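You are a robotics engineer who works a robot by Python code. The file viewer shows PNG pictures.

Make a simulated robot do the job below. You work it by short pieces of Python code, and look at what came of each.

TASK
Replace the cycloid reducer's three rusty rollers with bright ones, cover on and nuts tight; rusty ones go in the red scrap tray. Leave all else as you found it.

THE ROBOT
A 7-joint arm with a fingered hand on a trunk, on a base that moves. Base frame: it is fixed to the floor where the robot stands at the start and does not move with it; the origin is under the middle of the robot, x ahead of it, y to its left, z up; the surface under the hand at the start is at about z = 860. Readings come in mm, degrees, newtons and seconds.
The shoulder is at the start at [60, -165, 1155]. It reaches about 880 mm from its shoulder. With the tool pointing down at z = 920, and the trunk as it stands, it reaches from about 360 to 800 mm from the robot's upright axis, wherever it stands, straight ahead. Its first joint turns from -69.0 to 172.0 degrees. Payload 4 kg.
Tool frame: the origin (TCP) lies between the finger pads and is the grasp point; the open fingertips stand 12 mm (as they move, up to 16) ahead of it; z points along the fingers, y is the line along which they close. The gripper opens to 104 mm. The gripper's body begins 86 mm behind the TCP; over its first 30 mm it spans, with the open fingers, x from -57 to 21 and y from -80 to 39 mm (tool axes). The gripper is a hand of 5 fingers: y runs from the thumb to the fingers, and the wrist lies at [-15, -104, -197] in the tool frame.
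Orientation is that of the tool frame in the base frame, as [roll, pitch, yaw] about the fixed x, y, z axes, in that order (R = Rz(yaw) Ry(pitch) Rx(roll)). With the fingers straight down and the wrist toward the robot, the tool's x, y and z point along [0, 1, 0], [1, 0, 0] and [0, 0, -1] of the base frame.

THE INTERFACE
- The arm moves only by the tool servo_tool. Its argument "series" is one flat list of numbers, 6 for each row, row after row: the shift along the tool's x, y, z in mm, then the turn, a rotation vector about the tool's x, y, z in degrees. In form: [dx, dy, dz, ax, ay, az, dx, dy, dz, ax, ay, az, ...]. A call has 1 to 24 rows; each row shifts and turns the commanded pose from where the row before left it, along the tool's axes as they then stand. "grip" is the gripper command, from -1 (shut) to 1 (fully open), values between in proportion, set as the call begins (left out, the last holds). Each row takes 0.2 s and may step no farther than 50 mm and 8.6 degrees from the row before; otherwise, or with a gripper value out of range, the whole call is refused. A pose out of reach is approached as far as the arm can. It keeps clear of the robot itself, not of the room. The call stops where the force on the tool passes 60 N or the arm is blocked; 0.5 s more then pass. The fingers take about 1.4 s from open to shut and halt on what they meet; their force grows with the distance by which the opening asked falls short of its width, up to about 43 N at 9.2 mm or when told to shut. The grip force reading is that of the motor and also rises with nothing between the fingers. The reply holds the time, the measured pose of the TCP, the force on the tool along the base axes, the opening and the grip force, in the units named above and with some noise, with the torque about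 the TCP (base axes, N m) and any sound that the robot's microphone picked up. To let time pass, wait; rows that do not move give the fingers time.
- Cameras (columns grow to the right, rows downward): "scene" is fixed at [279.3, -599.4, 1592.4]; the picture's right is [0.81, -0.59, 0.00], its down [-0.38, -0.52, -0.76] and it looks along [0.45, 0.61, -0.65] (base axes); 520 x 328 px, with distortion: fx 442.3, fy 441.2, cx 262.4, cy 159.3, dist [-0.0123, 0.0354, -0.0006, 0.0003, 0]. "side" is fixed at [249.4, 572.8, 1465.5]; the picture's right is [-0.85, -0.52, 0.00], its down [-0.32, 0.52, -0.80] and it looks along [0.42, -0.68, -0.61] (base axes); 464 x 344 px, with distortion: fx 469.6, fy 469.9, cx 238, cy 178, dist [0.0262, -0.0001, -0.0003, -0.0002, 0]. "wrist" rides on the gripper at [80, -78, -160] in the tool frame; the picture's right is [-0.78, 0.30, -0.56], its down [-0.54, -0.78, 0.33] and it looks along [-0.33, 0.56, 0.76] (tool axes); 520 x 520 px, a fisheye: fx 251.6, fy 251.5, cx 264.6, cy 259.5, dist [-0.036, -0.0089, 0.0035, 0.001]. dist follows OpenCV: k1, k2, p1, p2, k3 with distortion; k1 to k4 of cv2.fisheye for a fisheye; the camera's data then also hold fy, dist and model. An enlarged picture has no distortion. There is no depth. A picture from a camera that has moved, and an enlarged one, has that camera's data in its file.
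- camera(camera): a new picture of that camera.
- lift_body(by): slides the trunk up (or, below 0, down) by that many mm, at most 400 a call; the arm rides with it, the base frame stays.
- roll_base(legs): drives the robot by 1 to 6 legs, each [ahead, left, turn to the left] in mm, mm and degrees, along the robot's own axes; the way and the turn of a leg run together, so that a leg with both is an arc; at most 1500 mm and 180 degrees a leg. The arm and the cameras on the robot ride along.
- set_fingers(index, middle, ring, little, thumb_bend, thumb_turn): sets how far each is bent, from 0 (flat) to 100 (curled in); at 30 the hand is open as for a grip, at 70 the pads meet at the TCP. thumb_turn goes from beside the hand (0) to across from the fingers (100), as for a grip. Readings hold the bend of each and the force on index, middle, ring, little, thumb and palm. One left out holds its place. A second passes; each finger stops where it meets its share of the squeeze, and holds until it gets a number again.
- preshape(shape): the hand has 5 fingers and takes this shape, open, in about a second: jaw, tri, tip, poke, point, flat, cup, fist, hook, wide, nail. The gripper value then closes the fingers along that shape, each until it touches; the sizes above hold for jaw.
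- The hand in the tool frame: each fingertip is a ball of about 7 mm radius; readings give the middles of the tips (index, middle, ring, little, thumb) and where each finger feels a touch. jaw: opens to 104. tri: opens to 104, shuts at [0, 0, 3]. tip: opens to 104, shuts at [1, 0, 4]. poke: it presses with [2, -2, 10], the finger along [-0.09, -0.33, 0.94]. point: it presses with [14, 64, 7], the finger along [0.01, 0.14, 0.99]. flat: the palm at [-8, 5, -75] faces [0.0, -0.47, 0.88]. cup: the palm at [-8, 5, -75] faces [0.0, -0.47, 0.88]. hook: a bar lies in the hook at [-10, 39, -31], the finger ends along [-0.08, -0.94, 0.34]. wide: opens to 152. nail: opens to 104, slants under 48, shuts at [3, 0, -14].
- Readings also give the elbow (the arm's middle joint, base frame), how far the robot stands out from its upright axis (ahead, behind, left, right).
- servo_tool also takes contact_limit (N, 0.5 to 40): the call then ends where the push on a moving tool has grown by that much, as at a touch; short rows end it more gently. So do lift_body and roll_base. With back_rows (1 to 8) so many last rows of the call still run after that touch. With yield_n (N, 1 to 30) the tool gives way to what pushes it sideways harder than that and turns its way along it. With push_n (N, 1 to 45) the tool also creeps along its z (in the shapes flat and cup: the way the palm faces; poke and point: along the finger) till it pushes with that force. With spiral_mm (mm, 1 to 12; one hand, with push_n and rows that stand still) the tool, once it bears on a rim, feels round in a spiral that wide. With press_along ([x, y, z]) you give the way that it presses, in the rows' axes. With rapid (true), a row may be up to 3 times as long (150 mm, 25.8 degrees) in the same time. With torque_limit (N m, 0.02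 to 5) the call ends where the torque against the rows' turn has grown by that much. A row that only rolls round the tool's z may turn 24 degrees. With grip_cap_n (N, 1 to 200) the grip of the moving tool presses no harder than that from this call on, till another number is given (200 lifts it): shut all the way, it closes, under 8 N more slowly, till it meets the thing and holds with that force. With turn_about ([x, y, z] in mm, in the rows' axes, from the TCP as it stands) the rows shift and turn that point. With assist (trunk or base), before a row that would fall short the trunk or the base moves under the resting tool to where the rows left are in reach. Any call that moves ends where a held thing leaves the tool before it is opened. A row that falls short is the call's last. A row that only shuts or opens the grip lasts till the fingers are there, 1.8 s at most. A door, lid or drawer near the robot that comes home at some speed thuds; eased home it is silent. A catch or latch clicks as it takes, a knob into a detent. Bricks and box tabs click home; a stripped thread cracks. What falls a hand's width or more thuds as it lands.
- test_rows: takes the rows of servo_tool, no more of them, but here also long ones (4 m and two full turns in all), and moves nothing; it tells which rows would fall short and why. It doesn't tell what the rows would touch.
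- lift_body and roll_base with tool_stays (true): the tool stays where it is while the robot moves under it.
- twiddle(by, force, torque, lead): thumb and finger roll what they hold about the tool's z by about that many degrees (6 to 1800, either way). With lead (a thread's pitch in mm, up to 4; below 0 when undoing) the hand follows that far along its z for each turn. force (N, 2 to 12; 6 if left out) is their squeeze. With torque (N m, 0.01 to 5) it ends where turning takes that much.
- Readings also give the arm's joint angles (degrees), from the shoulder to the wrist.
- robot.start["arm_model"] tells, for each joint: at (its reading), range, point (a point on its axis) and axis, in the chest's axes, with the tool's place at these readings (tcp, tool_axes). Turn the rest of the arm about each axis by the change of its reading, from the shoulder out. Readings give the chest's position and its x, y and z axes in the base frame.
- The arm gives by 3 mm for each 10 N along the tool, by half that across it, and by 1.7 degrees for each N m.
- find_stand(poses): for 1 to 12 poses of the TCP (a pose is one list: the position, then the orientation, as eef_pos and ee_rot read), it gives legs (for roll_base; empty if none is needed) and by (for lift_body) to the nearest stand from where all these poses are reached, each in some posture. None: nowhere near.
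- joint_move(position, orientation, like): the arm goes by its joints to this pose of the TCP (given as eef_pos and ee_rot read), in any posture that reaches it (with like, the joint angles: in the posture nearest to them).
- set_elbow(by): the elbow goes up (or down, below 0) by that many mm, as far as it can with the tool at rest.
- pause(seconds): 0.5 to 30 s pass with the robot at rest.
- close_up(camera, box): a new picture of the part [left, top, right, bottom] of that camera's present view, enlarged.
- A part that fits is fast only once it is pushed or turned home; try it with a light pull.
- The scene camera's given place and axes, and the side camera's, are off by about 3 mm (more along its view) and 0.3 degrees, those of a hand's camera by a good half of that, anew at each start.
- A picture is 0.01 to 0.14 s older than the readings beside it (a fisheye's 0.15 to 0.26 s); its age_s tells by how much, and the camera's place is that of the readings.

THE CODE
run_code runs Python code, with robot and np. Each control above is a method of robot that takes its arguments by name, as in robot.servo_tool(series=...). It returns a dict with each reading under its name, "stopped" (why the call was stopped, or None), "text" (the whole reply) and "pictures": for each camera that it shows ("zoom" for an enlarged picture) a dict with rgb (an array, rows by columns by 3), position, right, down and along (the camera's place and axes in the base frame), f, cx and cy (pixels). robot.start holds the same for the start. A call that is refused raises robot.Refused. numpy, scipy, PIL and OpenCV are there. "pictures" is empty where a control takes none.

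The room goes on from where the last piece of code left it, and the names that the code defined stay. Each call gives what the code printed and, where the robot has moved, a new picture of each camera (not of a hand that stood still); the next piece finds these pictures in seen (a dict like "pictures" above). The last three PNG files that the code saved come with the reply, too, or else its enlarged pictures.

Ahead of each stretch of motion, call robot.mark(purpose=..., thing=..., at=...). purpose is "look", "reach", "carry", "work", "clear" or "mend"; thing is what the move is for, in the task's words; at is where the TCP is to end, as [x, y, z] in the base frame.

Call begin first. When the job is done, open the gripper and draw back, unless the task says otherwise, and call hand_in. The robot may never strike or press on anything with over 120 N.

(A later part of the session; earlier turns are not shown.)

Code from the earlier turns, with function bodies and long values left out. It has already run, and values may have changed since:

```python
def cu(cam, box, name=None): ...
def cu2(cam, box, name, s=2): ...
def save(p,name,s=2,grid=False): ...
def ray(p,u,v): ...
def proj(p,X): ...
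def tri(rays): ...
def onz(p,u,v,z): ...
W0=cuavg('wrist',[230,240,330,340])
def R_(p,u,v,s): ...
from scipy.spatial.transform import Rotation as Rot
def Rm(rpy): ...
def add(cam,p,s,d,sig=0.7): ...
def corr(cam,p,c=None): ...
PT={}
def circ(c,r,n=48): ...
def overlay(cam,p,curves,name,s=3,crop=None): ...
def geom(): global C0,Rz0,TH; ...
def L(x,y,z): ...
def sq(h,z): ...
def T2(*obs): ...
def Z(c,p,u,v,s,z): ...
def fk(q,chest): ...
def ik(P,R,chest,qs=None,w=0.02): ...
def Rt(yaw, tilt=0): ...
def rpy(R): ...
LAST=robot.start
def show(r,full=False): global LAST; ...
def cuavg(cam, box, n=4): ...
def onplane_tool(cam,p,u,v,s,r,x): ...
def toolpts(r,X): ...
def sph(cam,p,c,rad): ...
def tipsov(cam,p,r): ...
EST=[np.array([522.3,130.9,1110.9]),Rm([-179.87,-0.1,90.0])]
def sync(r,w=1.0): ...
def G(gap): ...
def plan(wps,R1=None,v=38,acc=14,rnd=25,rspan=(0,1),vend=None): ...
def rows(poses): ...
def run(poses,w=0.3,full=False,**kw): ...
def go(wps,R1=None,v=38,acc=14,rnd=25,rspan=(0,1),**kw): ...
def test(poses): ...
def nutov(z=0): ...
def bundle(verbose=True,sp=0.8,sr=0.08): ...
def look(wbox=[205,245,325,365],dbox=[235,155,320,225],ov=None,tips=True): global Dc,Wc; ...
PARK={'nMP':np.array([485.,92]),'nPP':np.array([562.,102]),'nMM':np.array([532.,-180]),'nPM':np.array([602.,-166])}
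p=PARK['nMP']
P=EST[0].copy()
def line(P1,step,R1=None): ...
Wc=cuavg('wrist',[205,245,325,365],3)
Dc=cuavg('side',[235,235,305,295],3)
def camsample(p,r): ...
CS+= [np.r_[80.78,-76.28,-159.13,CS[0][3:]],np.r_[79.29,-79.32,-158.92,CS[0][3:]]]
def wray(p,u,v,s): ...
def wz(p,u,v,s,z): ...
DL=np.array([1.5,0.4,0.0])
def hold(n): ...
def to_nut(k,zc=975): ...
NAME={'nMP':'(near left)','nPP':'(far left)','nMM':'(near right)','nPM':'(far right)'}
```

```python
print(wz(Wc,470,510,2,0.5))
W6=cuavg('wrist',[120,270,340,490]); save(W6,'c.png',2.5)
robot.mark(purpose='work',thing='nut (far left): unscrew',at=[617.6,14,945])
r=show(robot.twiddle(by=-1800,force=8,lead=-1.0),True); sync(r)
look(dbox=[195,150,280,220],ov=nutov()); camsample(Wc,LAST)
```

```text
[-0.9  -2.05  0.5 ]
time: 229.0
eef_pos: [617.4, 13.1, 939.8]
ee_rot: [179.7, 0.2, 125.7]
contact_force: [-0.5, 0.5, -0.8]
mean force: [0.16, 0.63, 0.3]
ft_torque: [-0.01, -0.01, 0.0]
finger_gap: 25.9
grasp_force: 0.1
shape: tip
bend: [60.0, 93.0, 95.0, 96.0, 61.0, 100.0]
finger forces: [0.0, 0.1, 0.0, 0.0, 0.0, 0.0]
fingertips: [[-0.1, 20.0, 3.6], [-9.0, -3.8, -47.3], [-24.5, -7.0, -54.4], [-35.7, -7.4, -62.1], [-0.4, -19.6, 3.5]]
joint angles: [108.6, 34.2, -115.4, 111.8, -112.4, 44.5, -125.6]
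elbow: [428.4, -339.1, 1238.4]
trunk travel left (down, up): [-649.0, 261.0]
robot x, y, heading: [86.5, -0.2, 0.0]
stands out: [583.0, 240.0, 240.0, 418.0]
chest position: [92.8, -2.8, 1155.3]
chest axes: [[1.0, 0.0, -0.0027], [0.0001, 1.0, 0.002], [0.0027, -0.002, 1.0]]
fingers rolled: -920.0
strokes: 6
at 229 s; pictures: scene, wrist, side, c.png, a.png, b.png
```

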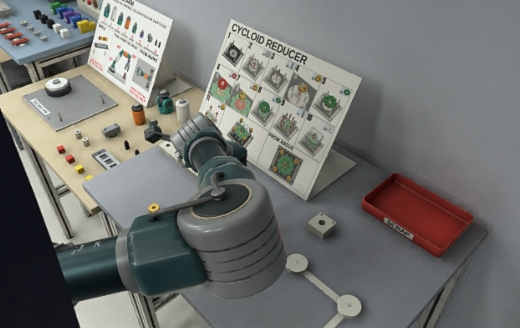

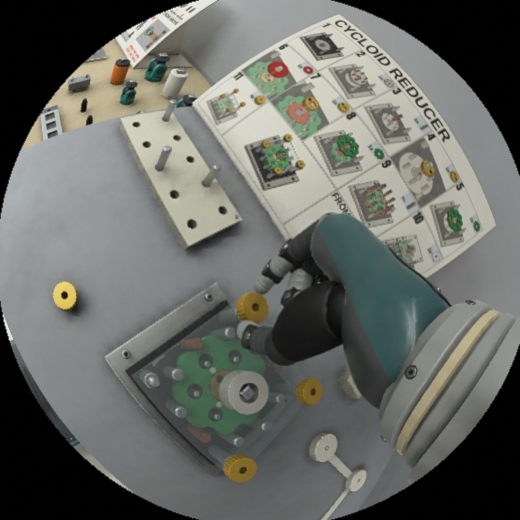

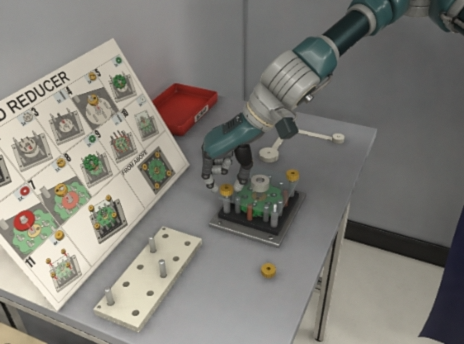

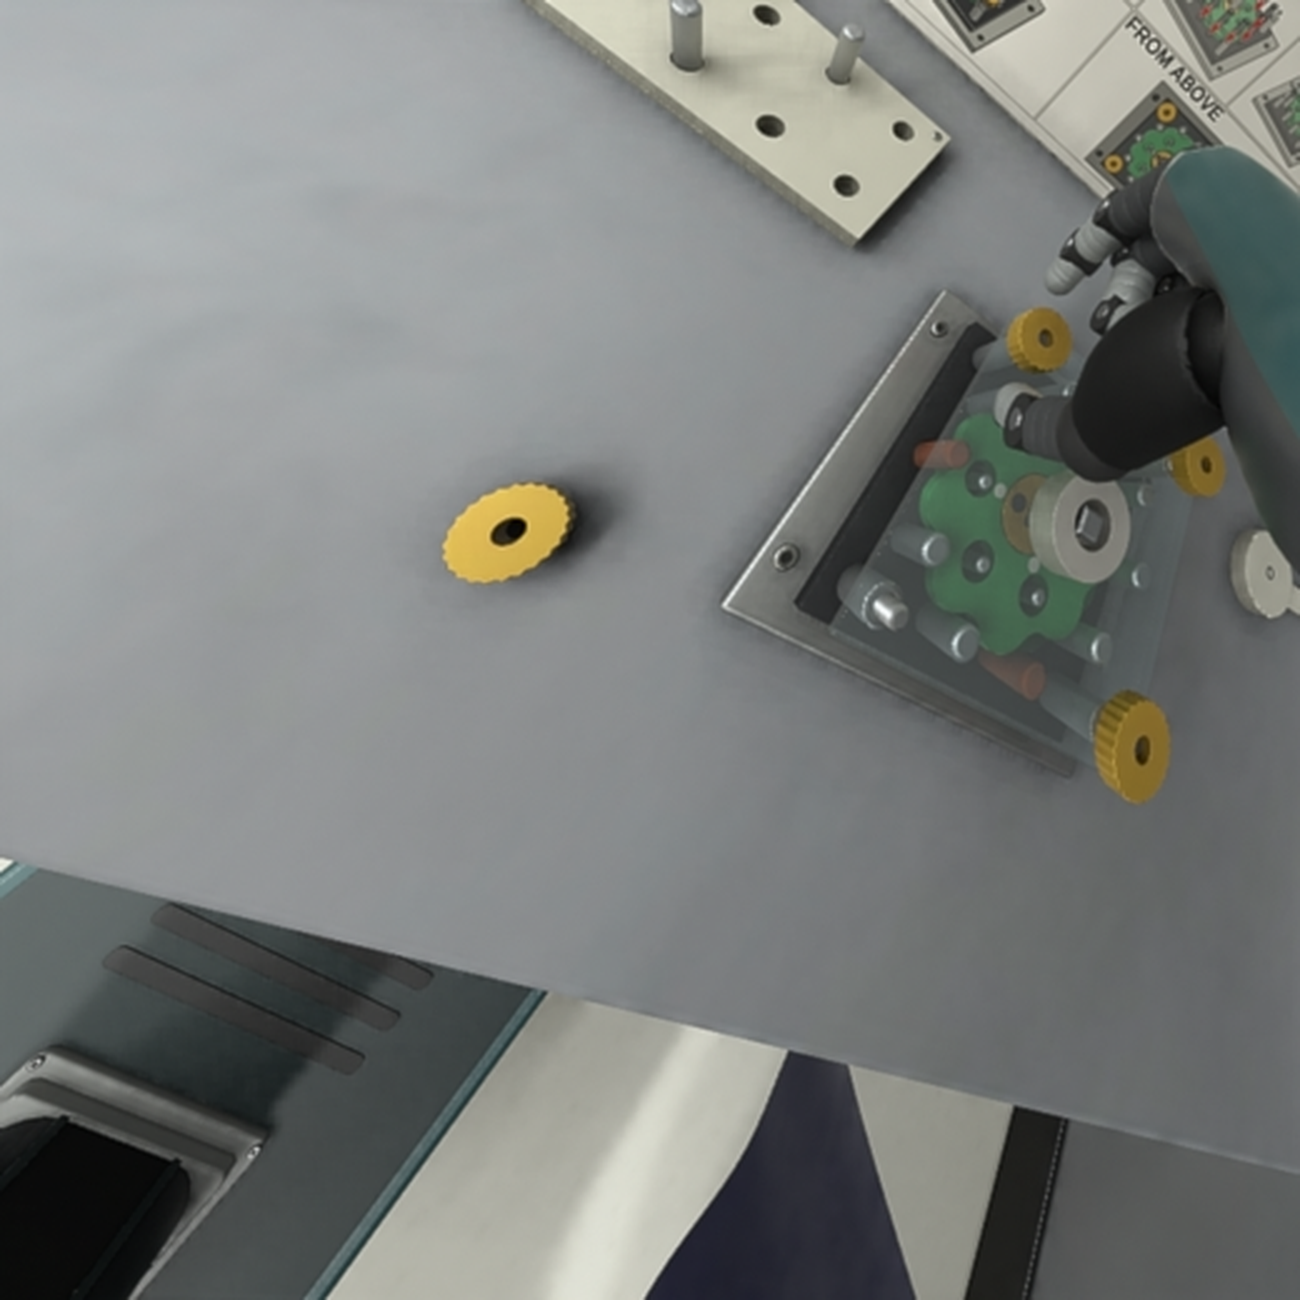

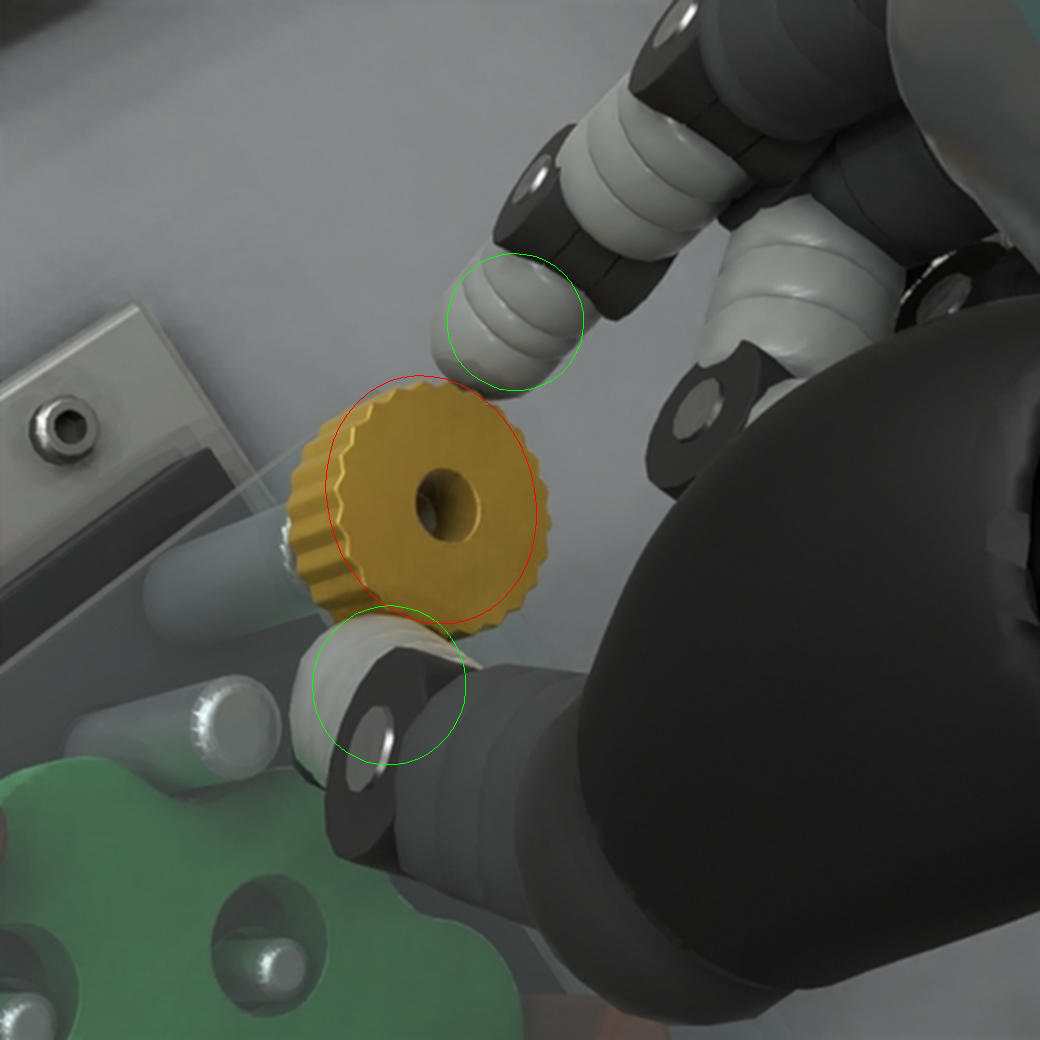

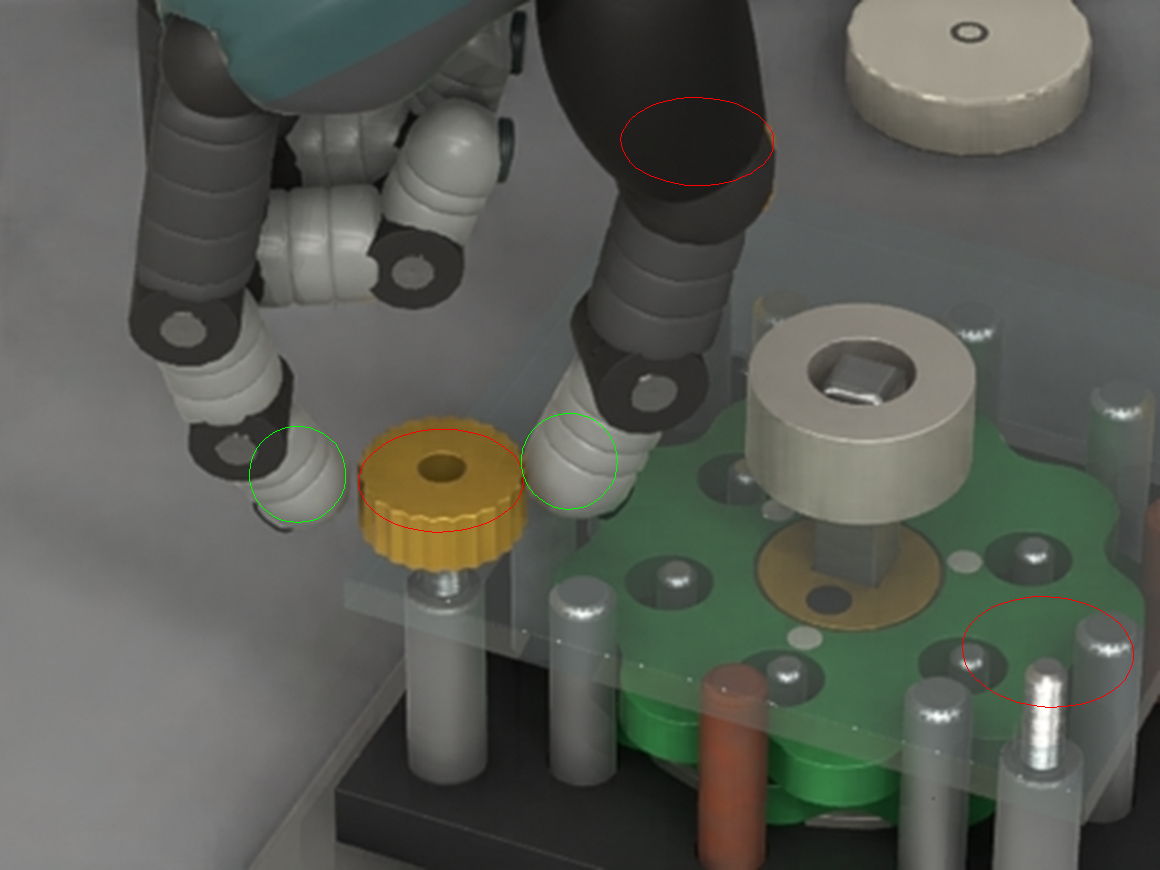

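```python
r=run([(EST[0]+[0,0,-1.5],EST[1])])
r=show(robot.twiddle(by=-1800,force=8,lead=-1.0),True); sync(r)
look(dbox=[195,150,280,220],ov=nutov()); camsample(Wc,LAST)
```

```text
t 229.5 pos [618.5, 14.0, 938.6] rot [179.7, 0.2, 125.7] F [0.1, 0.2, -0.1] T [-0.02, 0.03, 0.01] gap 25.9 gf 0.0 ff [0.0, 0.1, 0.1, 0.1, 0.0, 0.1] stop None
    chest axes: [[1.0, -0.0001, -0.0028], [0.0001, 1.0, 0.002], [0.0028, -0.002, 1.0]]
    err [1.1 0.9 0.3] [-0. -0.  0.]
time: 287.5
eef_pos: [617.5, 14.3, 945.5]
ee_rot: [179.4, 1.6, 126.7]
contact_force: [-0.2, -0.8, -0.1]
ft_torque: [-0.02, 0.01, 0.03]
finger_gap: 13.7
grasp_force: 8.1
shape: tip
bend: [63.0, 100.0, 100.0, 100.0, 63.0, 100.0]
finger forces: [8.0, 0.0, 0.0, 0.0, 8.0, 0.0]
fingertips: [[0.4, 13.6, 5.4], [-7.9, -1.6, -58.5], [-25.6, -4.6, -64.9], [-36.9, -5.4, -69.8], [0.5, -17.1, 2.7]]
touch: [[0.6, 10.2, 3.6], -, -, -, [0.3, -12.2, 3.0]]
joint angles: [109.7, 33.9, -115.7, 112.4, -112.8, 44.7, -125.9]
elbow: [429.7, -340.8, 1241.9]
trunk travel left (down, up): [-649.0, 261.0]
robot x, y, heading: [86.5, -0.2, 0.0]
stands out: [582.0, 240.0, 240.0, 416.0]
chest position: [92.8, -2.8, 1155.3]
chest axes: [[1.0, -0.0001, -0.0028], [0.0001, 1.0, 0.002], [0.0028, -0.002, 1.0]]
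fingers rolled: -720.0
strokes: 5
stopped: it has come off its thread and is still held
at 288 s; pictures: scene, wrist, side, a.png, b.png
```

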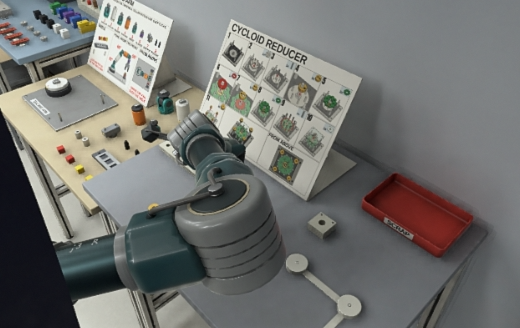

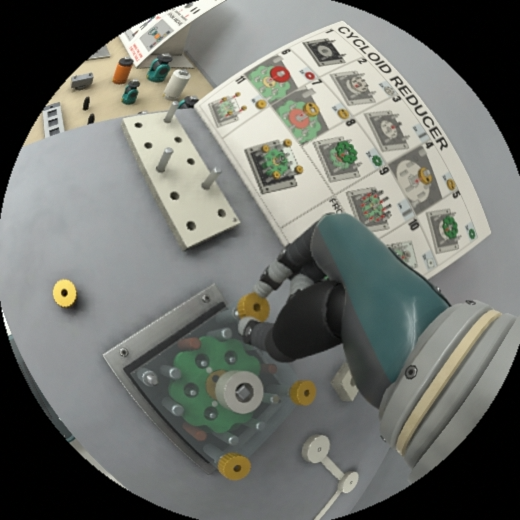

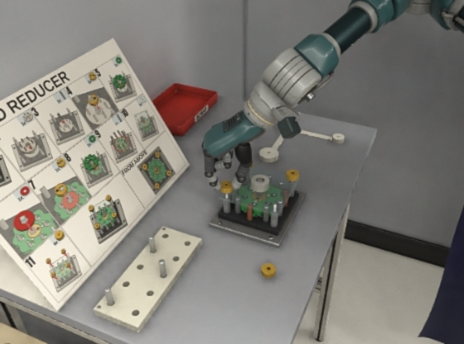

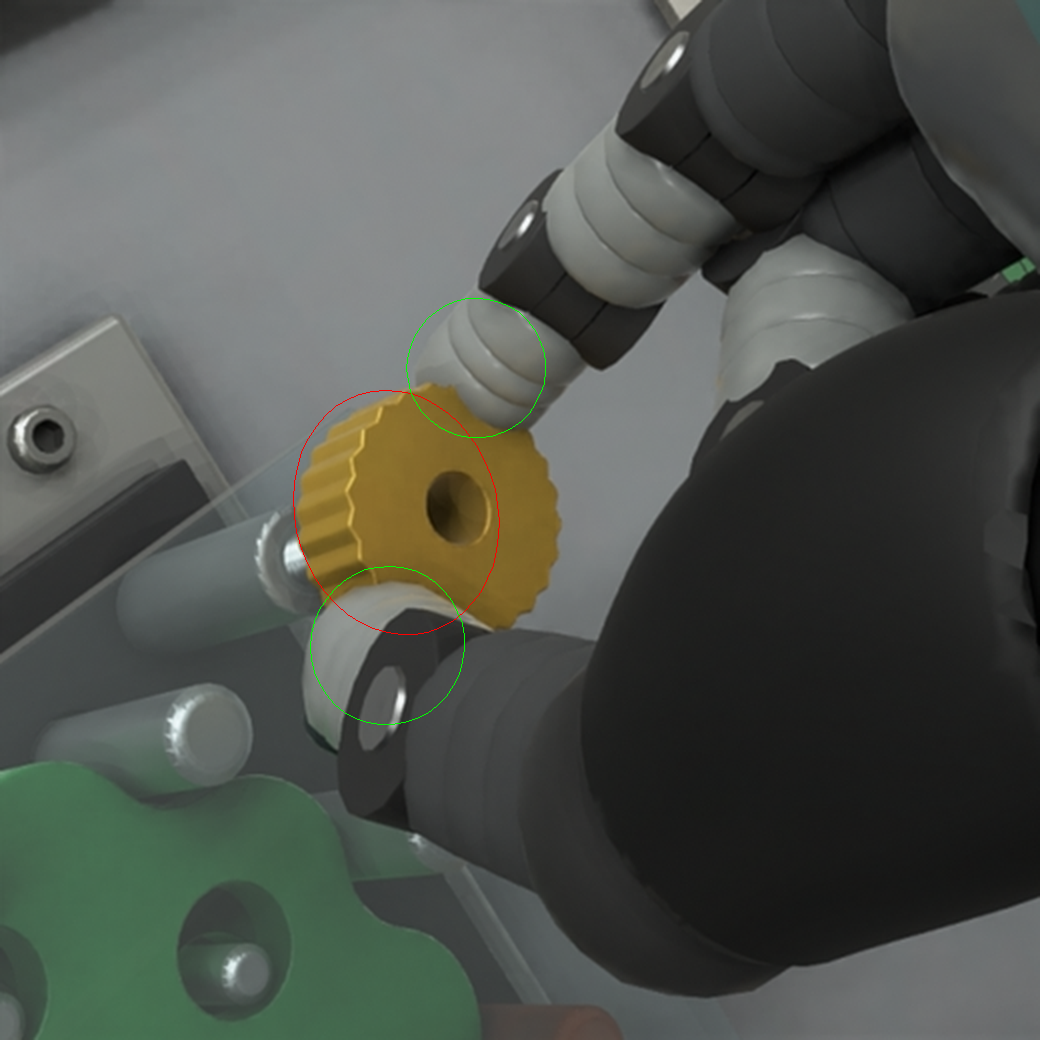

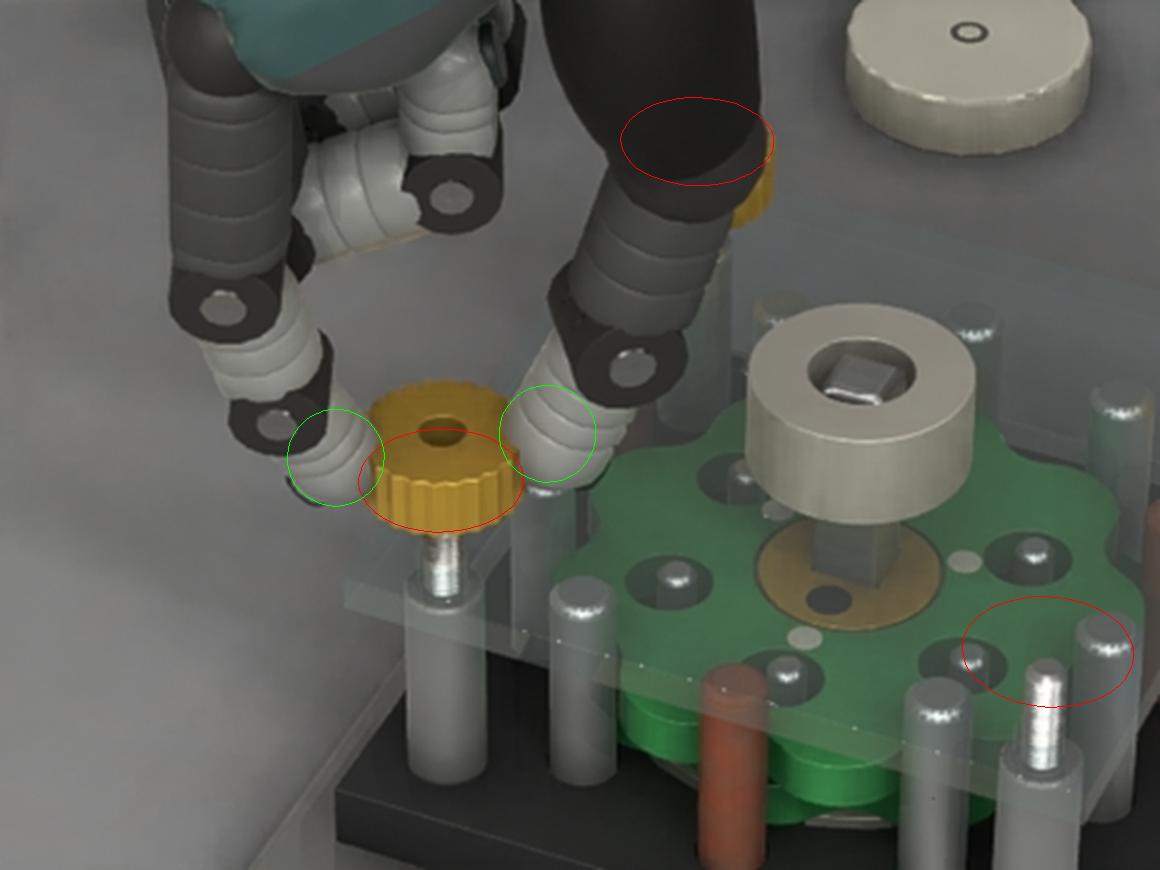

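```python
def heading(R): return np.degrees(np.arctan2(R[1,1],R[0,1]))
def park(k):
    p=PARK[k]; P=EST[0].copy()
    R1=Rm([0,0,15-heading(EST[1])])@EST[1]
    robot.mark(purpose='carry',thing='nut '+NAME[k]+' to the table',at=[float(p[0]),float(p[1]),875.5])
    r=go([[P[0],P[1],972],[p[0],p[1],972],[p[0],p[1],881]],R1,v=30,acc=10,rnd=[16,30],rspan=(0.12,0.85))
    if r['stopped']: return False
    xy=EST[0][:2].copy(); Rk=EST[1].copy()
    r=run(line([xy[0],xy[1],870],2),contact_limit=2)
    EST[0]=np.r_[xy+0.3*(EST[0][:2]-xy),EST[0][2]]; EST[1]=Rk
    PARK[k]=EST[0].copy()
    return r['stopped'] is not None and r['eef_pos'][2]<879
if park('nPP'):
    r=to_nut('nMM')
    look(dbox=[250,145,335,215],ov=nutov()); camsample(Wc,LAST)
```

```text
t 289.8 pos [561.8, 101.2, 880.4] rot [179.4, 1.4, 105.1] F [0.7, -0.4, 0.0] T [0.02, 0.0, -0.01] gap 13.7 gf 7.6 ff [8.0, 0.0, 0.0, 0.0, 8.0, 0.0] stop None
    chest axes: [[1.0, -0.0001, -0.0029], [0.0001, 1.0, 0.0011], [0.0029, -0.0011, 1.0]]
    err [-0.2 -0.8 -0.6] [0.19 0.05 0.12]
t 291.4 pos [563.2, 100.5, 873.2] rot [179.3, 1.4, 105.1] F [1.1, 0.1, 0.8] T [-0.03, -0.01, -0.01] gap 13.6 gf 8.2 ff [8.4, 0.0, 0.0, 0.1, 7.9, 0.0] stop stopped in row 5: the force on the tool changed by as much as was asked; the commanded pose now lies on the row's line, as far along as the tool got
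    stopped in row 5: the force on the tool changed by as much as was asked; the commanded pose now lies on the row's line, as far along as the tool got
    err [ 1.26 -1.26  3.2 ] [ 0.16 -0.06  0.08]
t 293.1 pos [562.2, 100.6, 873.5] rot [179.3, 1.4, 105.1] F [0.5, -0.3, 0.6] T [-0.04, 0.03, -0.02] gap 40.8 gf 0.0 ff [0.0, 0.0, 0.0, 0.1, 0.1, 0.1] stop None
    chest axes: [[1.0, -0.0001, -0.0027], [0.0001, 1.0, 0.0011], [0.0027, -0.0011, 1.0]]
    err [-0.12 -0.78  0.3 ] [ 0.16 -0.06  0.08]
t 296.2 pos [535.8, -92.6, 937.4] rot [179.8, 0.5, 105.0] F [-0.5, 0.2, -0.1] T [0.0, 0.02, 0.04] gap 40.9 gf 0.1 ff [0.1, 0.0, 0.0, 0.0, 0.1, 0.0] stop None
    chest axes: [[1.0, 0.0, -0.0021], [0.0, 1.0, 0.0027], [0.0021, -0.0027, 1.0]]
    err [-0.55 -1.07  2.1 ] [-0.43 -0.32  0.  ]
at 296 s; pictures: scene, wrist, side, a.png, b.png
```

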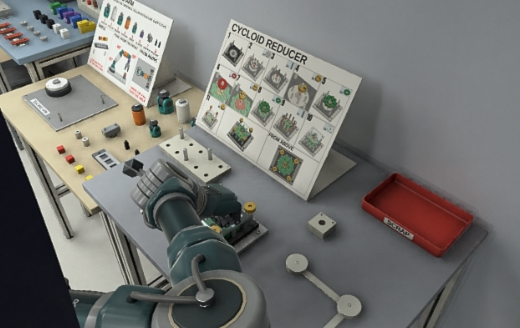

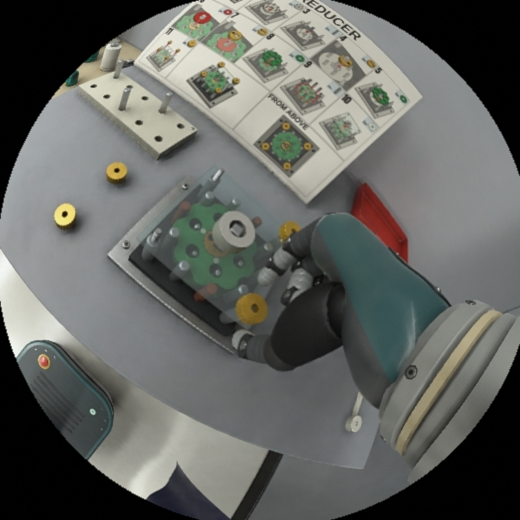

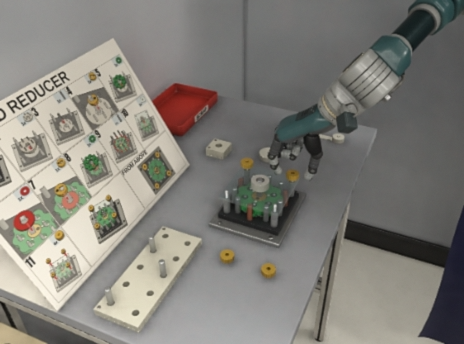

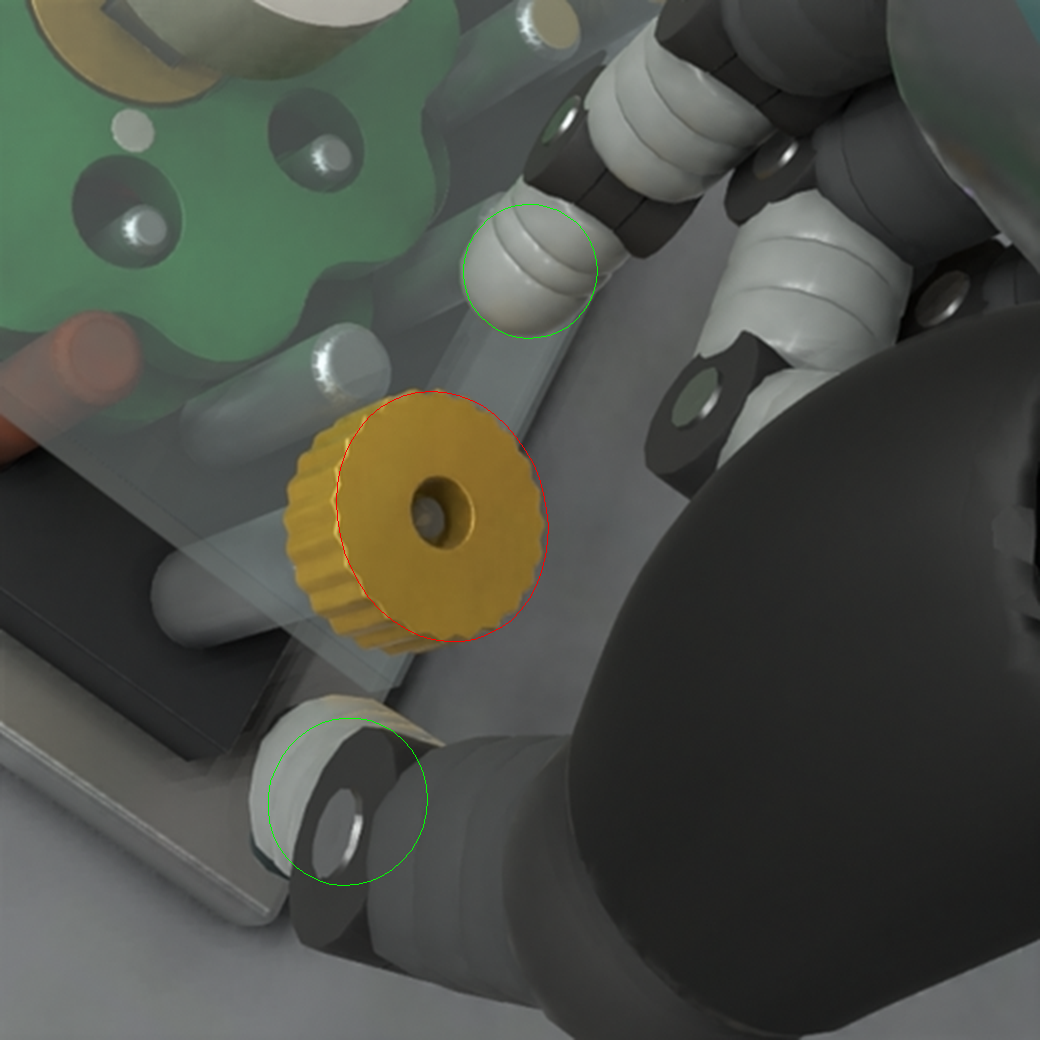

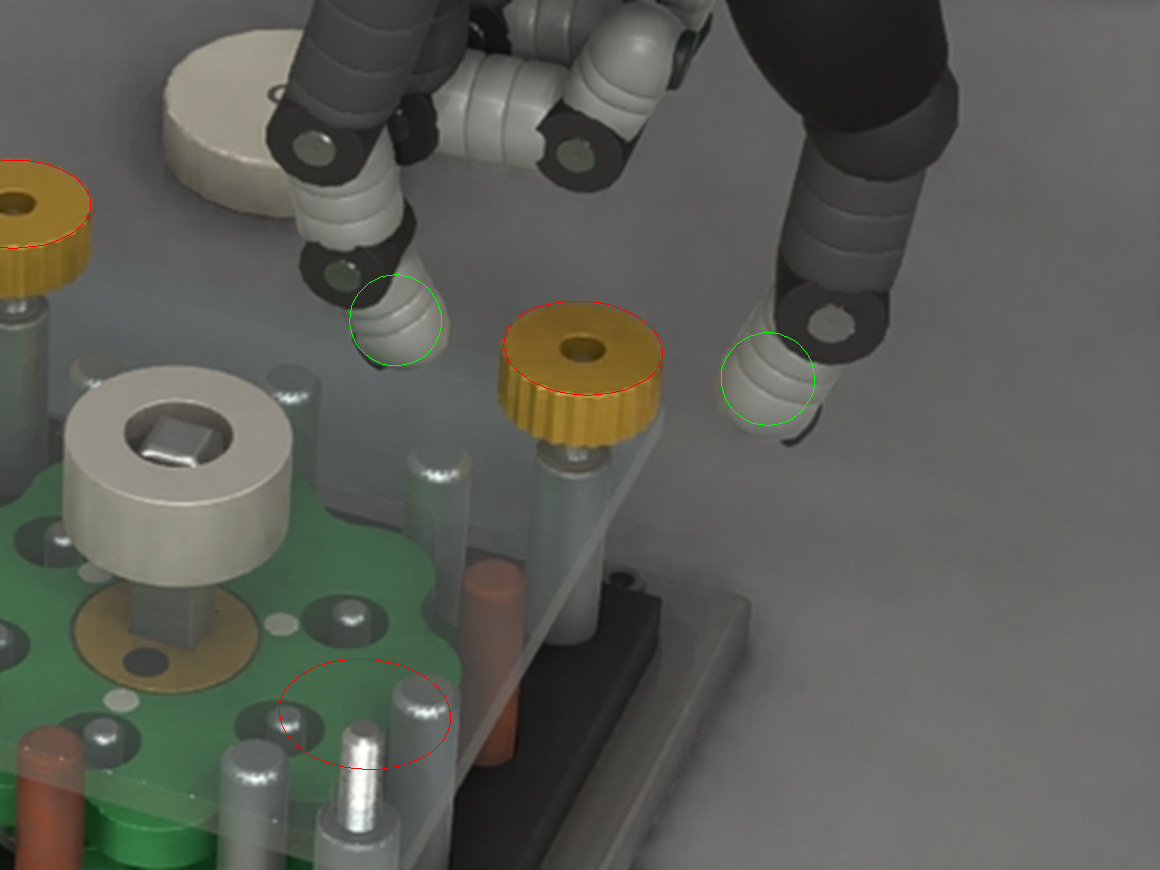

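```python
robot.mark(purpose='work',thing='nut (near right): unscrew',at=[536.3,-91.8,945])
r=run([(EST[0]+[0,0,-2.2],Rt(15))])
r=show(robot.twiddle(by=-1800,force=8,lead=-1.0)); sync(r)
look(dbox=[250,145,335,215],ov=nutov()); camsample(Wc,LAST)
```

```text
t 296.8 pos [536.1, -91.9, 935.3] rot [-179.8, -0.1, 105.0] F [-0.3, 0.3, -0.3] T [-0.02, 0.02, 0.03] gap 40.9 gf 0.0 ff [0.0, 0.0, 0.0, 0.0, 0.0, 0.0] stop None
    chest axes: [[1.0, -0.0001, -0.0021], [0.0001, 1.0, 0.0027], [0.0021, -0.0027, 1.0]]
    err [-0.08 -0.05  1.57] [0.04 0.22 0.  ]
t 313.5 pos [536.8, -92.0, 935.7] rot [-179.6, 0.2, 113.0] F [-1.2, -2.8, 0.7] T [0.02, 0.03, 0.0] gap 17.6 gf 3.8 ff [3.3, 0.0, 0.0, 0.1, 4.6, 0.1] stop the arm was blocked (upper arm on something outside); the commanded pose is now the measured one
    strokes: 2
at 314 s; pictures: scene, wrist, side, a.png, b.png
```

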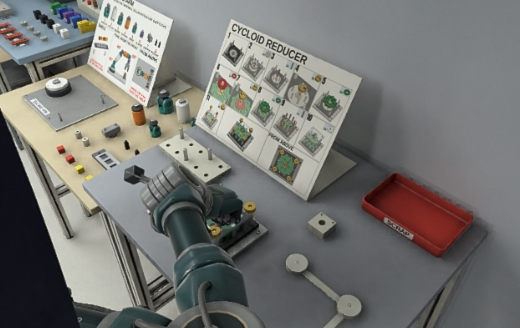

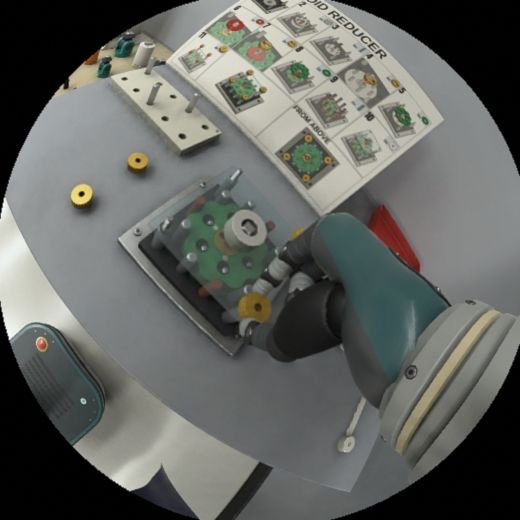

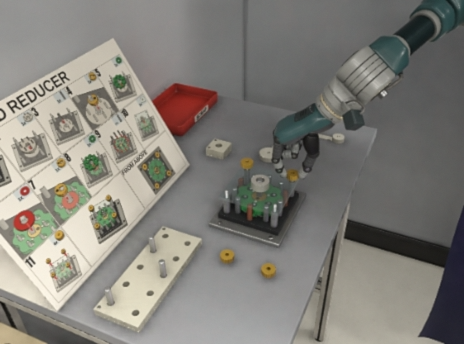

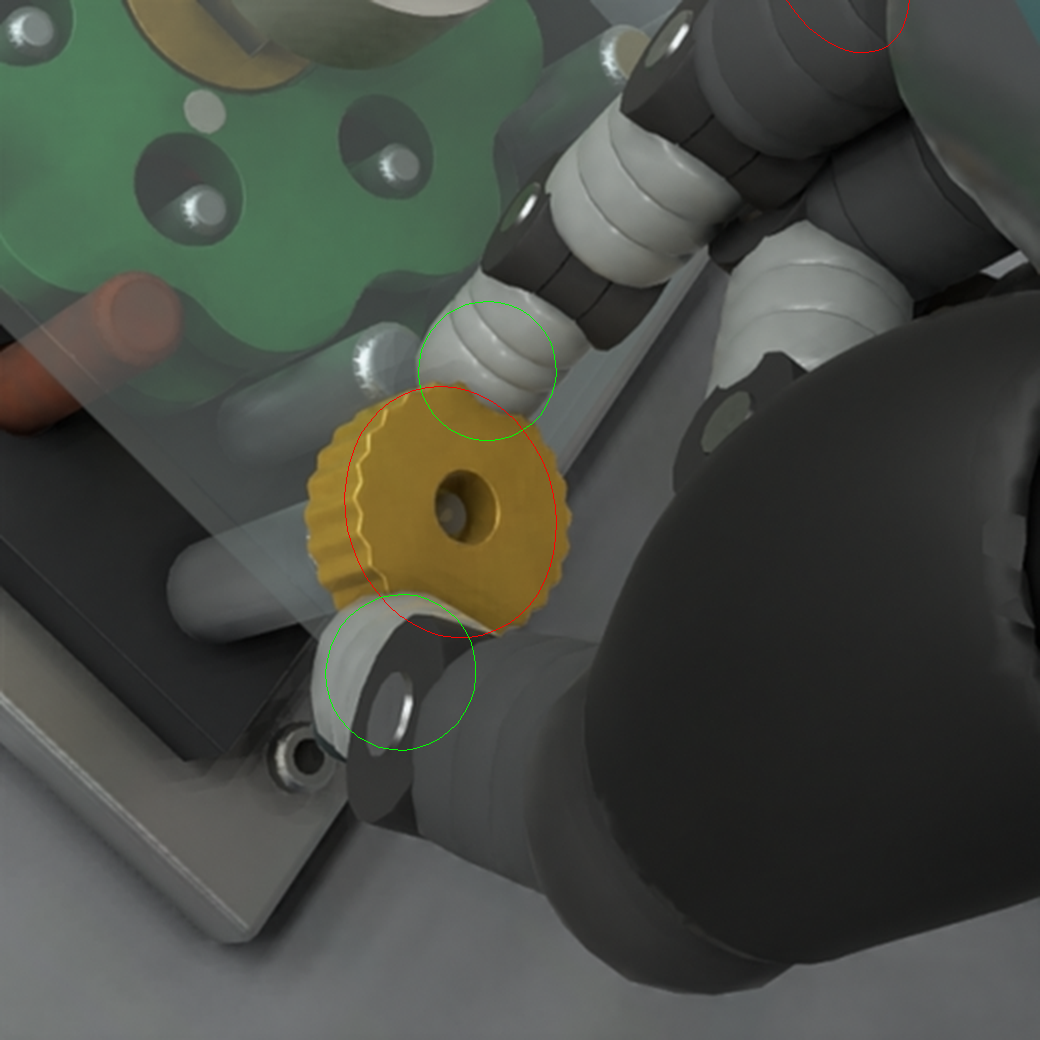

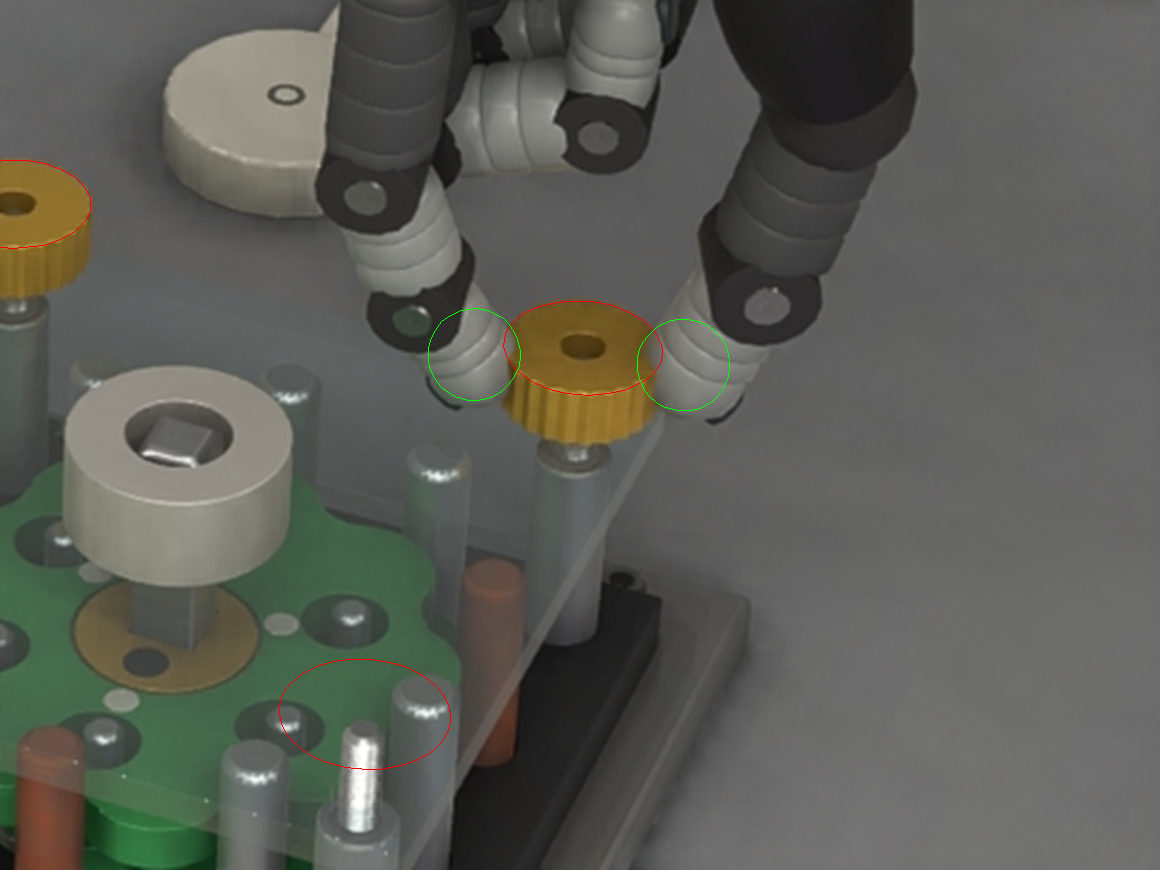

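```python
print(LAST['text'])
def bright(p,g=0.5):
    q=dict(p); q['rgb']=(255*(p['rgb']/255.)**g).astype(np.uint8); return q
S5=cuavg('scene',[0,0,520,328],3); D6=cuavg('side',[0,0,464,344],3)
save(bright(S5),'a.png',2); save(bright(D6),'b.png',2)
save(bright(robot.start['pictures']['wrist'],0.6),'c.png',2)
```

```text
time: 313.5
eef_pos: [536.8, -92.0, 935.7]
ee_rot: [-179.6, 0.2, 113.0]
contact_force: [-1.2, -2.8, 0.7]
ft_torque: [0.02, 0.03, 0.0]
finger_gap: 17.6
grasp_force: 3.8
shape: tip
bend: [63.0, 98.0, 100.0, 100.0, 64.0, 100.0]
finger forces: [3.3, 0.0, 0.0, 0.1, 4.6, 0.1]
fingertips: [[1.1, 14.6, 3.5], [-7.7, -2.5, -55.5], [-24.9, -5.1, -61.0], [-37.2, -7.5, -67.6], [-1.2, -17.1, 3.9]]
touch: [[1.6, 10.1, 4.0], -, -, -, [-1.2, -12.1, 2.5]]
joint angles: [106.3, 56.9, -112.9, 134.0, -124.2, 58.2, -114.2]
elbow: [345.4, -439.5, 1206.3]
the upper arm leant on something, up to 22 N
trunk travel left (down, up): [-651.0, 259.0]
robot x, y, heading: [86.7, -0.1, 0.0]
stands out: [497.0, 240.0, 240.0, 513.0]
chest position: [93.9, -1.7, 1157.4]
chest axes: [[1.0, 0.0007, -0.0038], [-0.0007, 1.0, 0.0019], [0.0038, -0.0019, 1.0]]
stops so far: 1
stopped: the arm was blocked (upper arm on something outside); the commanded pose is now the measured one
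fingers rolled: -158.0
strokes: 2
at 314 s; pictures: a.png, b.png, c.png
```

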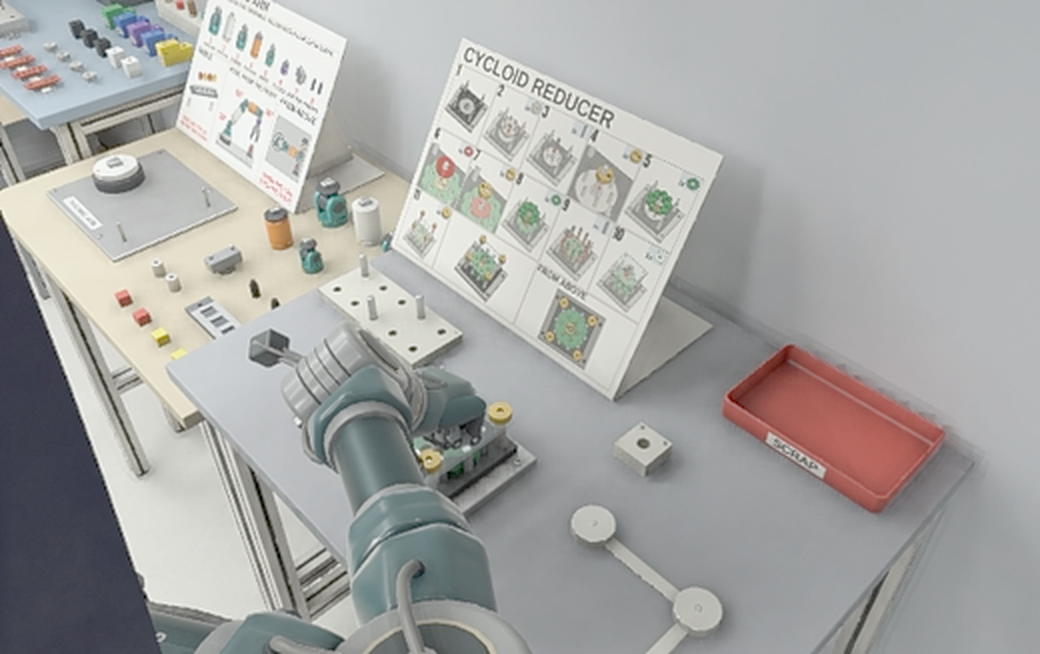

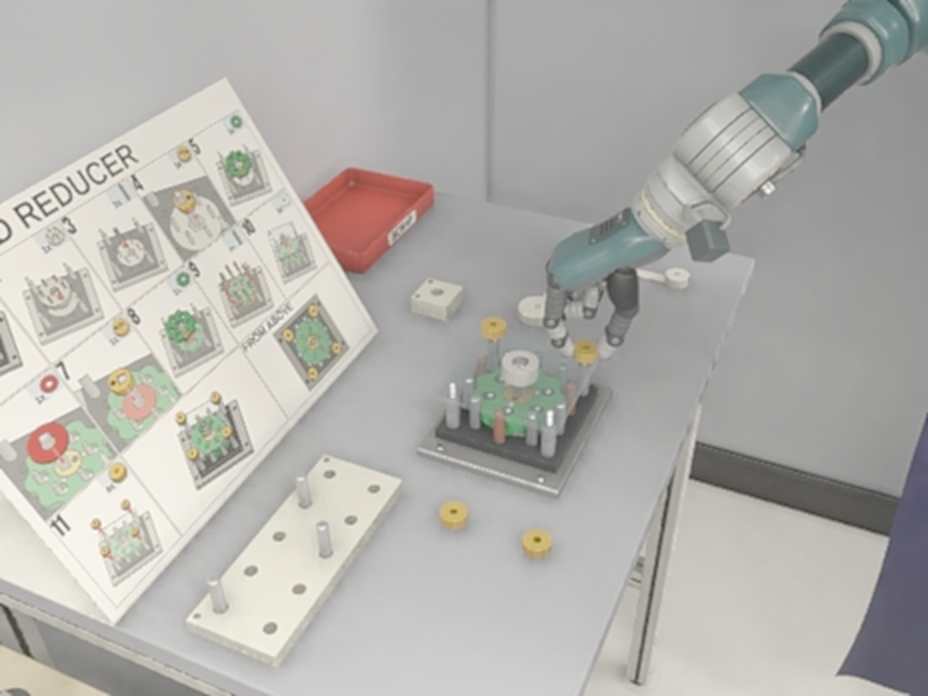

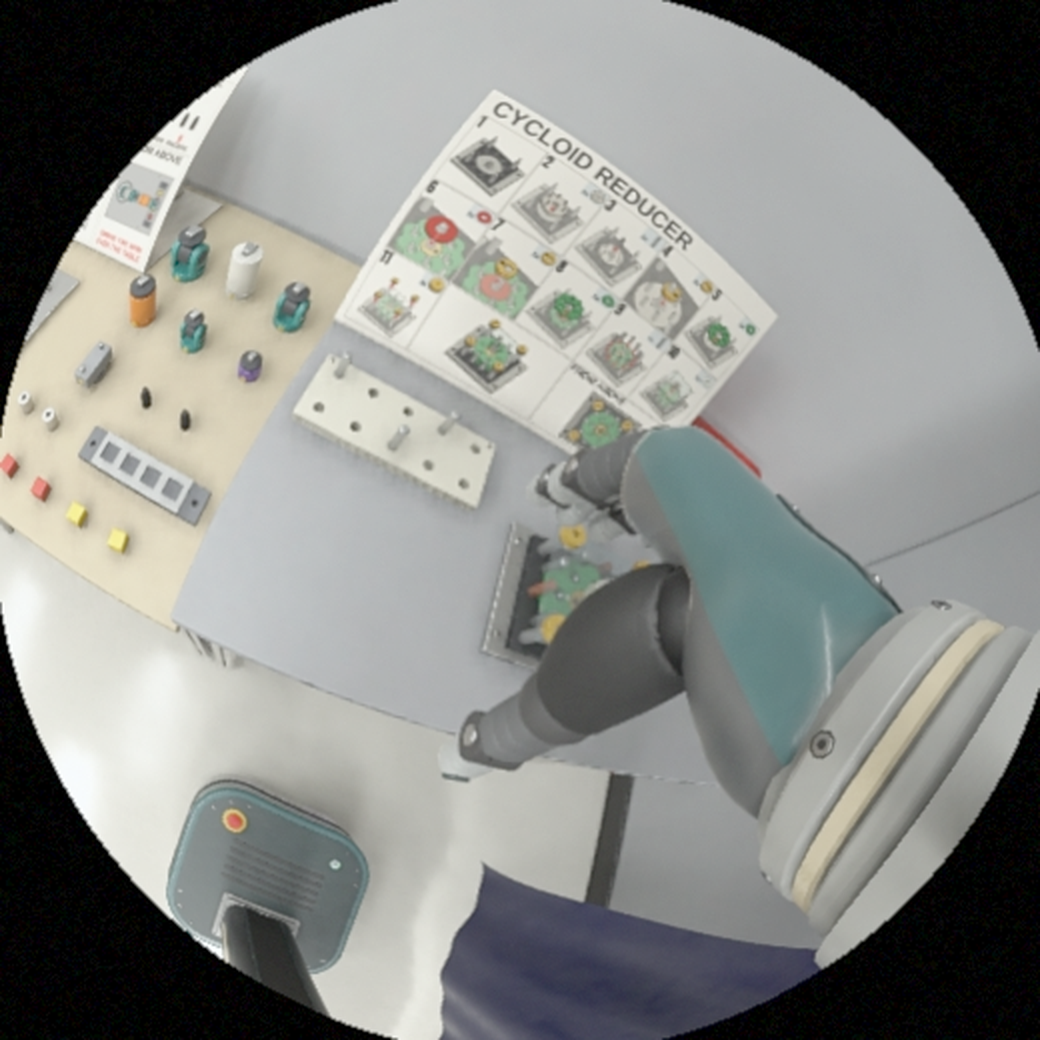

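```python
def fray(p,u,v):
    K=np.array([[p['f'],0,p['cx']],[0,p.get('fy',p['f']),p['cy']],[0,0,1]]); k=np.array(p['dist'],float)
    x=(u-p['cx'])/K[0,0];y=(v-p['cy'])/K[1,1]; td=np.hypot(x,y); t=td
    for i in range(30): t=td/(1+k[0]*t**2+k[1]*t**4+k[2]*t**6+k[3]*t**8)
    d=np.sin(t)*(x/td*np.array(p['right'])+y/td*np.array(p['down']))+np.cos(t)*np.array(p['along'])
    return np.array(p['position'],float),d/np.linalg.norm(d)
Ws=robot.start['pictures']['wrist']
X,e=tri([fray(Ws,241,431),R_(D6,840,675,2)]); print('bottom front corner',X,e)
def hitz(r,z): return r[0]+r[1]*(z-r[0][2])/r[1][2]
for uv in [(227,452),(221,480),(221,515)]: print('hem',hitz(fray(Ws,*uv),X[2]))
print('hem side',hitz(R_(D6,927,695,2),X[2]))
def hity(r,y): return r[0]+r[1]*(y-r[0][1])/r[1][1]
for uv in [(270,442),(330,462),(405,474)]: print('edge',hity(fray(Ws,*uv),X[1]))
for uv in [(893,540),(927,415)]: print('edge side',hity(R_(D6,*uv,2),X[1]))
for y in (X[1],X[1]+20,X[1]-20):
  print([hity(R_(S5,*uv,2),y) for uv in [(0,215),(85,440),(163,650)]])
p_,R_t,J=fk(np.array(LAST['joint angles']),np.array(LAST['chest position'])); print(p_,J)
```

```text
bottom front corner [ 223.1  -493.43  145.87] [np.float64(1.6536381265527378), np.float64(1.6536381265528843)]
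hem [  87.98 -458.69  145.87]
hem [ -91.28 -484.64  145.87]
hem [-348.4  -566.51  145.87]
hem side [  95.94 -529.66  145.87]
edge [ 231.91 -493.43  391.97]
edge [ 230.37 -493.43  730.94]
edge [ 233.41 -493.43 1006.84]
edge side [ 221.98 -493.43  465.02]
edge side [ 238.07 -493.43  687.41]
[array([ 280.99, -493.43, 1534.87]), array([ 278.78, -493.43, 1497.14]), array([ 275.38, -493.43, 1442.47])]
[array([ 281.31, -473.43, 1524.02]), array([ 278.68, -473.43, 1479.17]), array([ 274.64, -473.43, 1414.17])]
[array([ 280.67, -513.43, 1545.73]), array([ 278.88, -513.43, 1515.12]), array([ 276.12, -513.43, 1470.77])]
[535.6  -91.02 939.54] [[ 151.    -95.7  1157.5 ]
 [ 151.01 -165.7  1157.6 ]
 [ 204.4  -251.11 1173.45]
 [ 346.08 -440.41 1207.33]
 [ 390.79 -348.88 1184.85]
 [ 444.7  -143.6  1137.15]
 [ 475.32 -131.13 1093.18]]
at 314 s; pictures: none, as the robot has not moved
```

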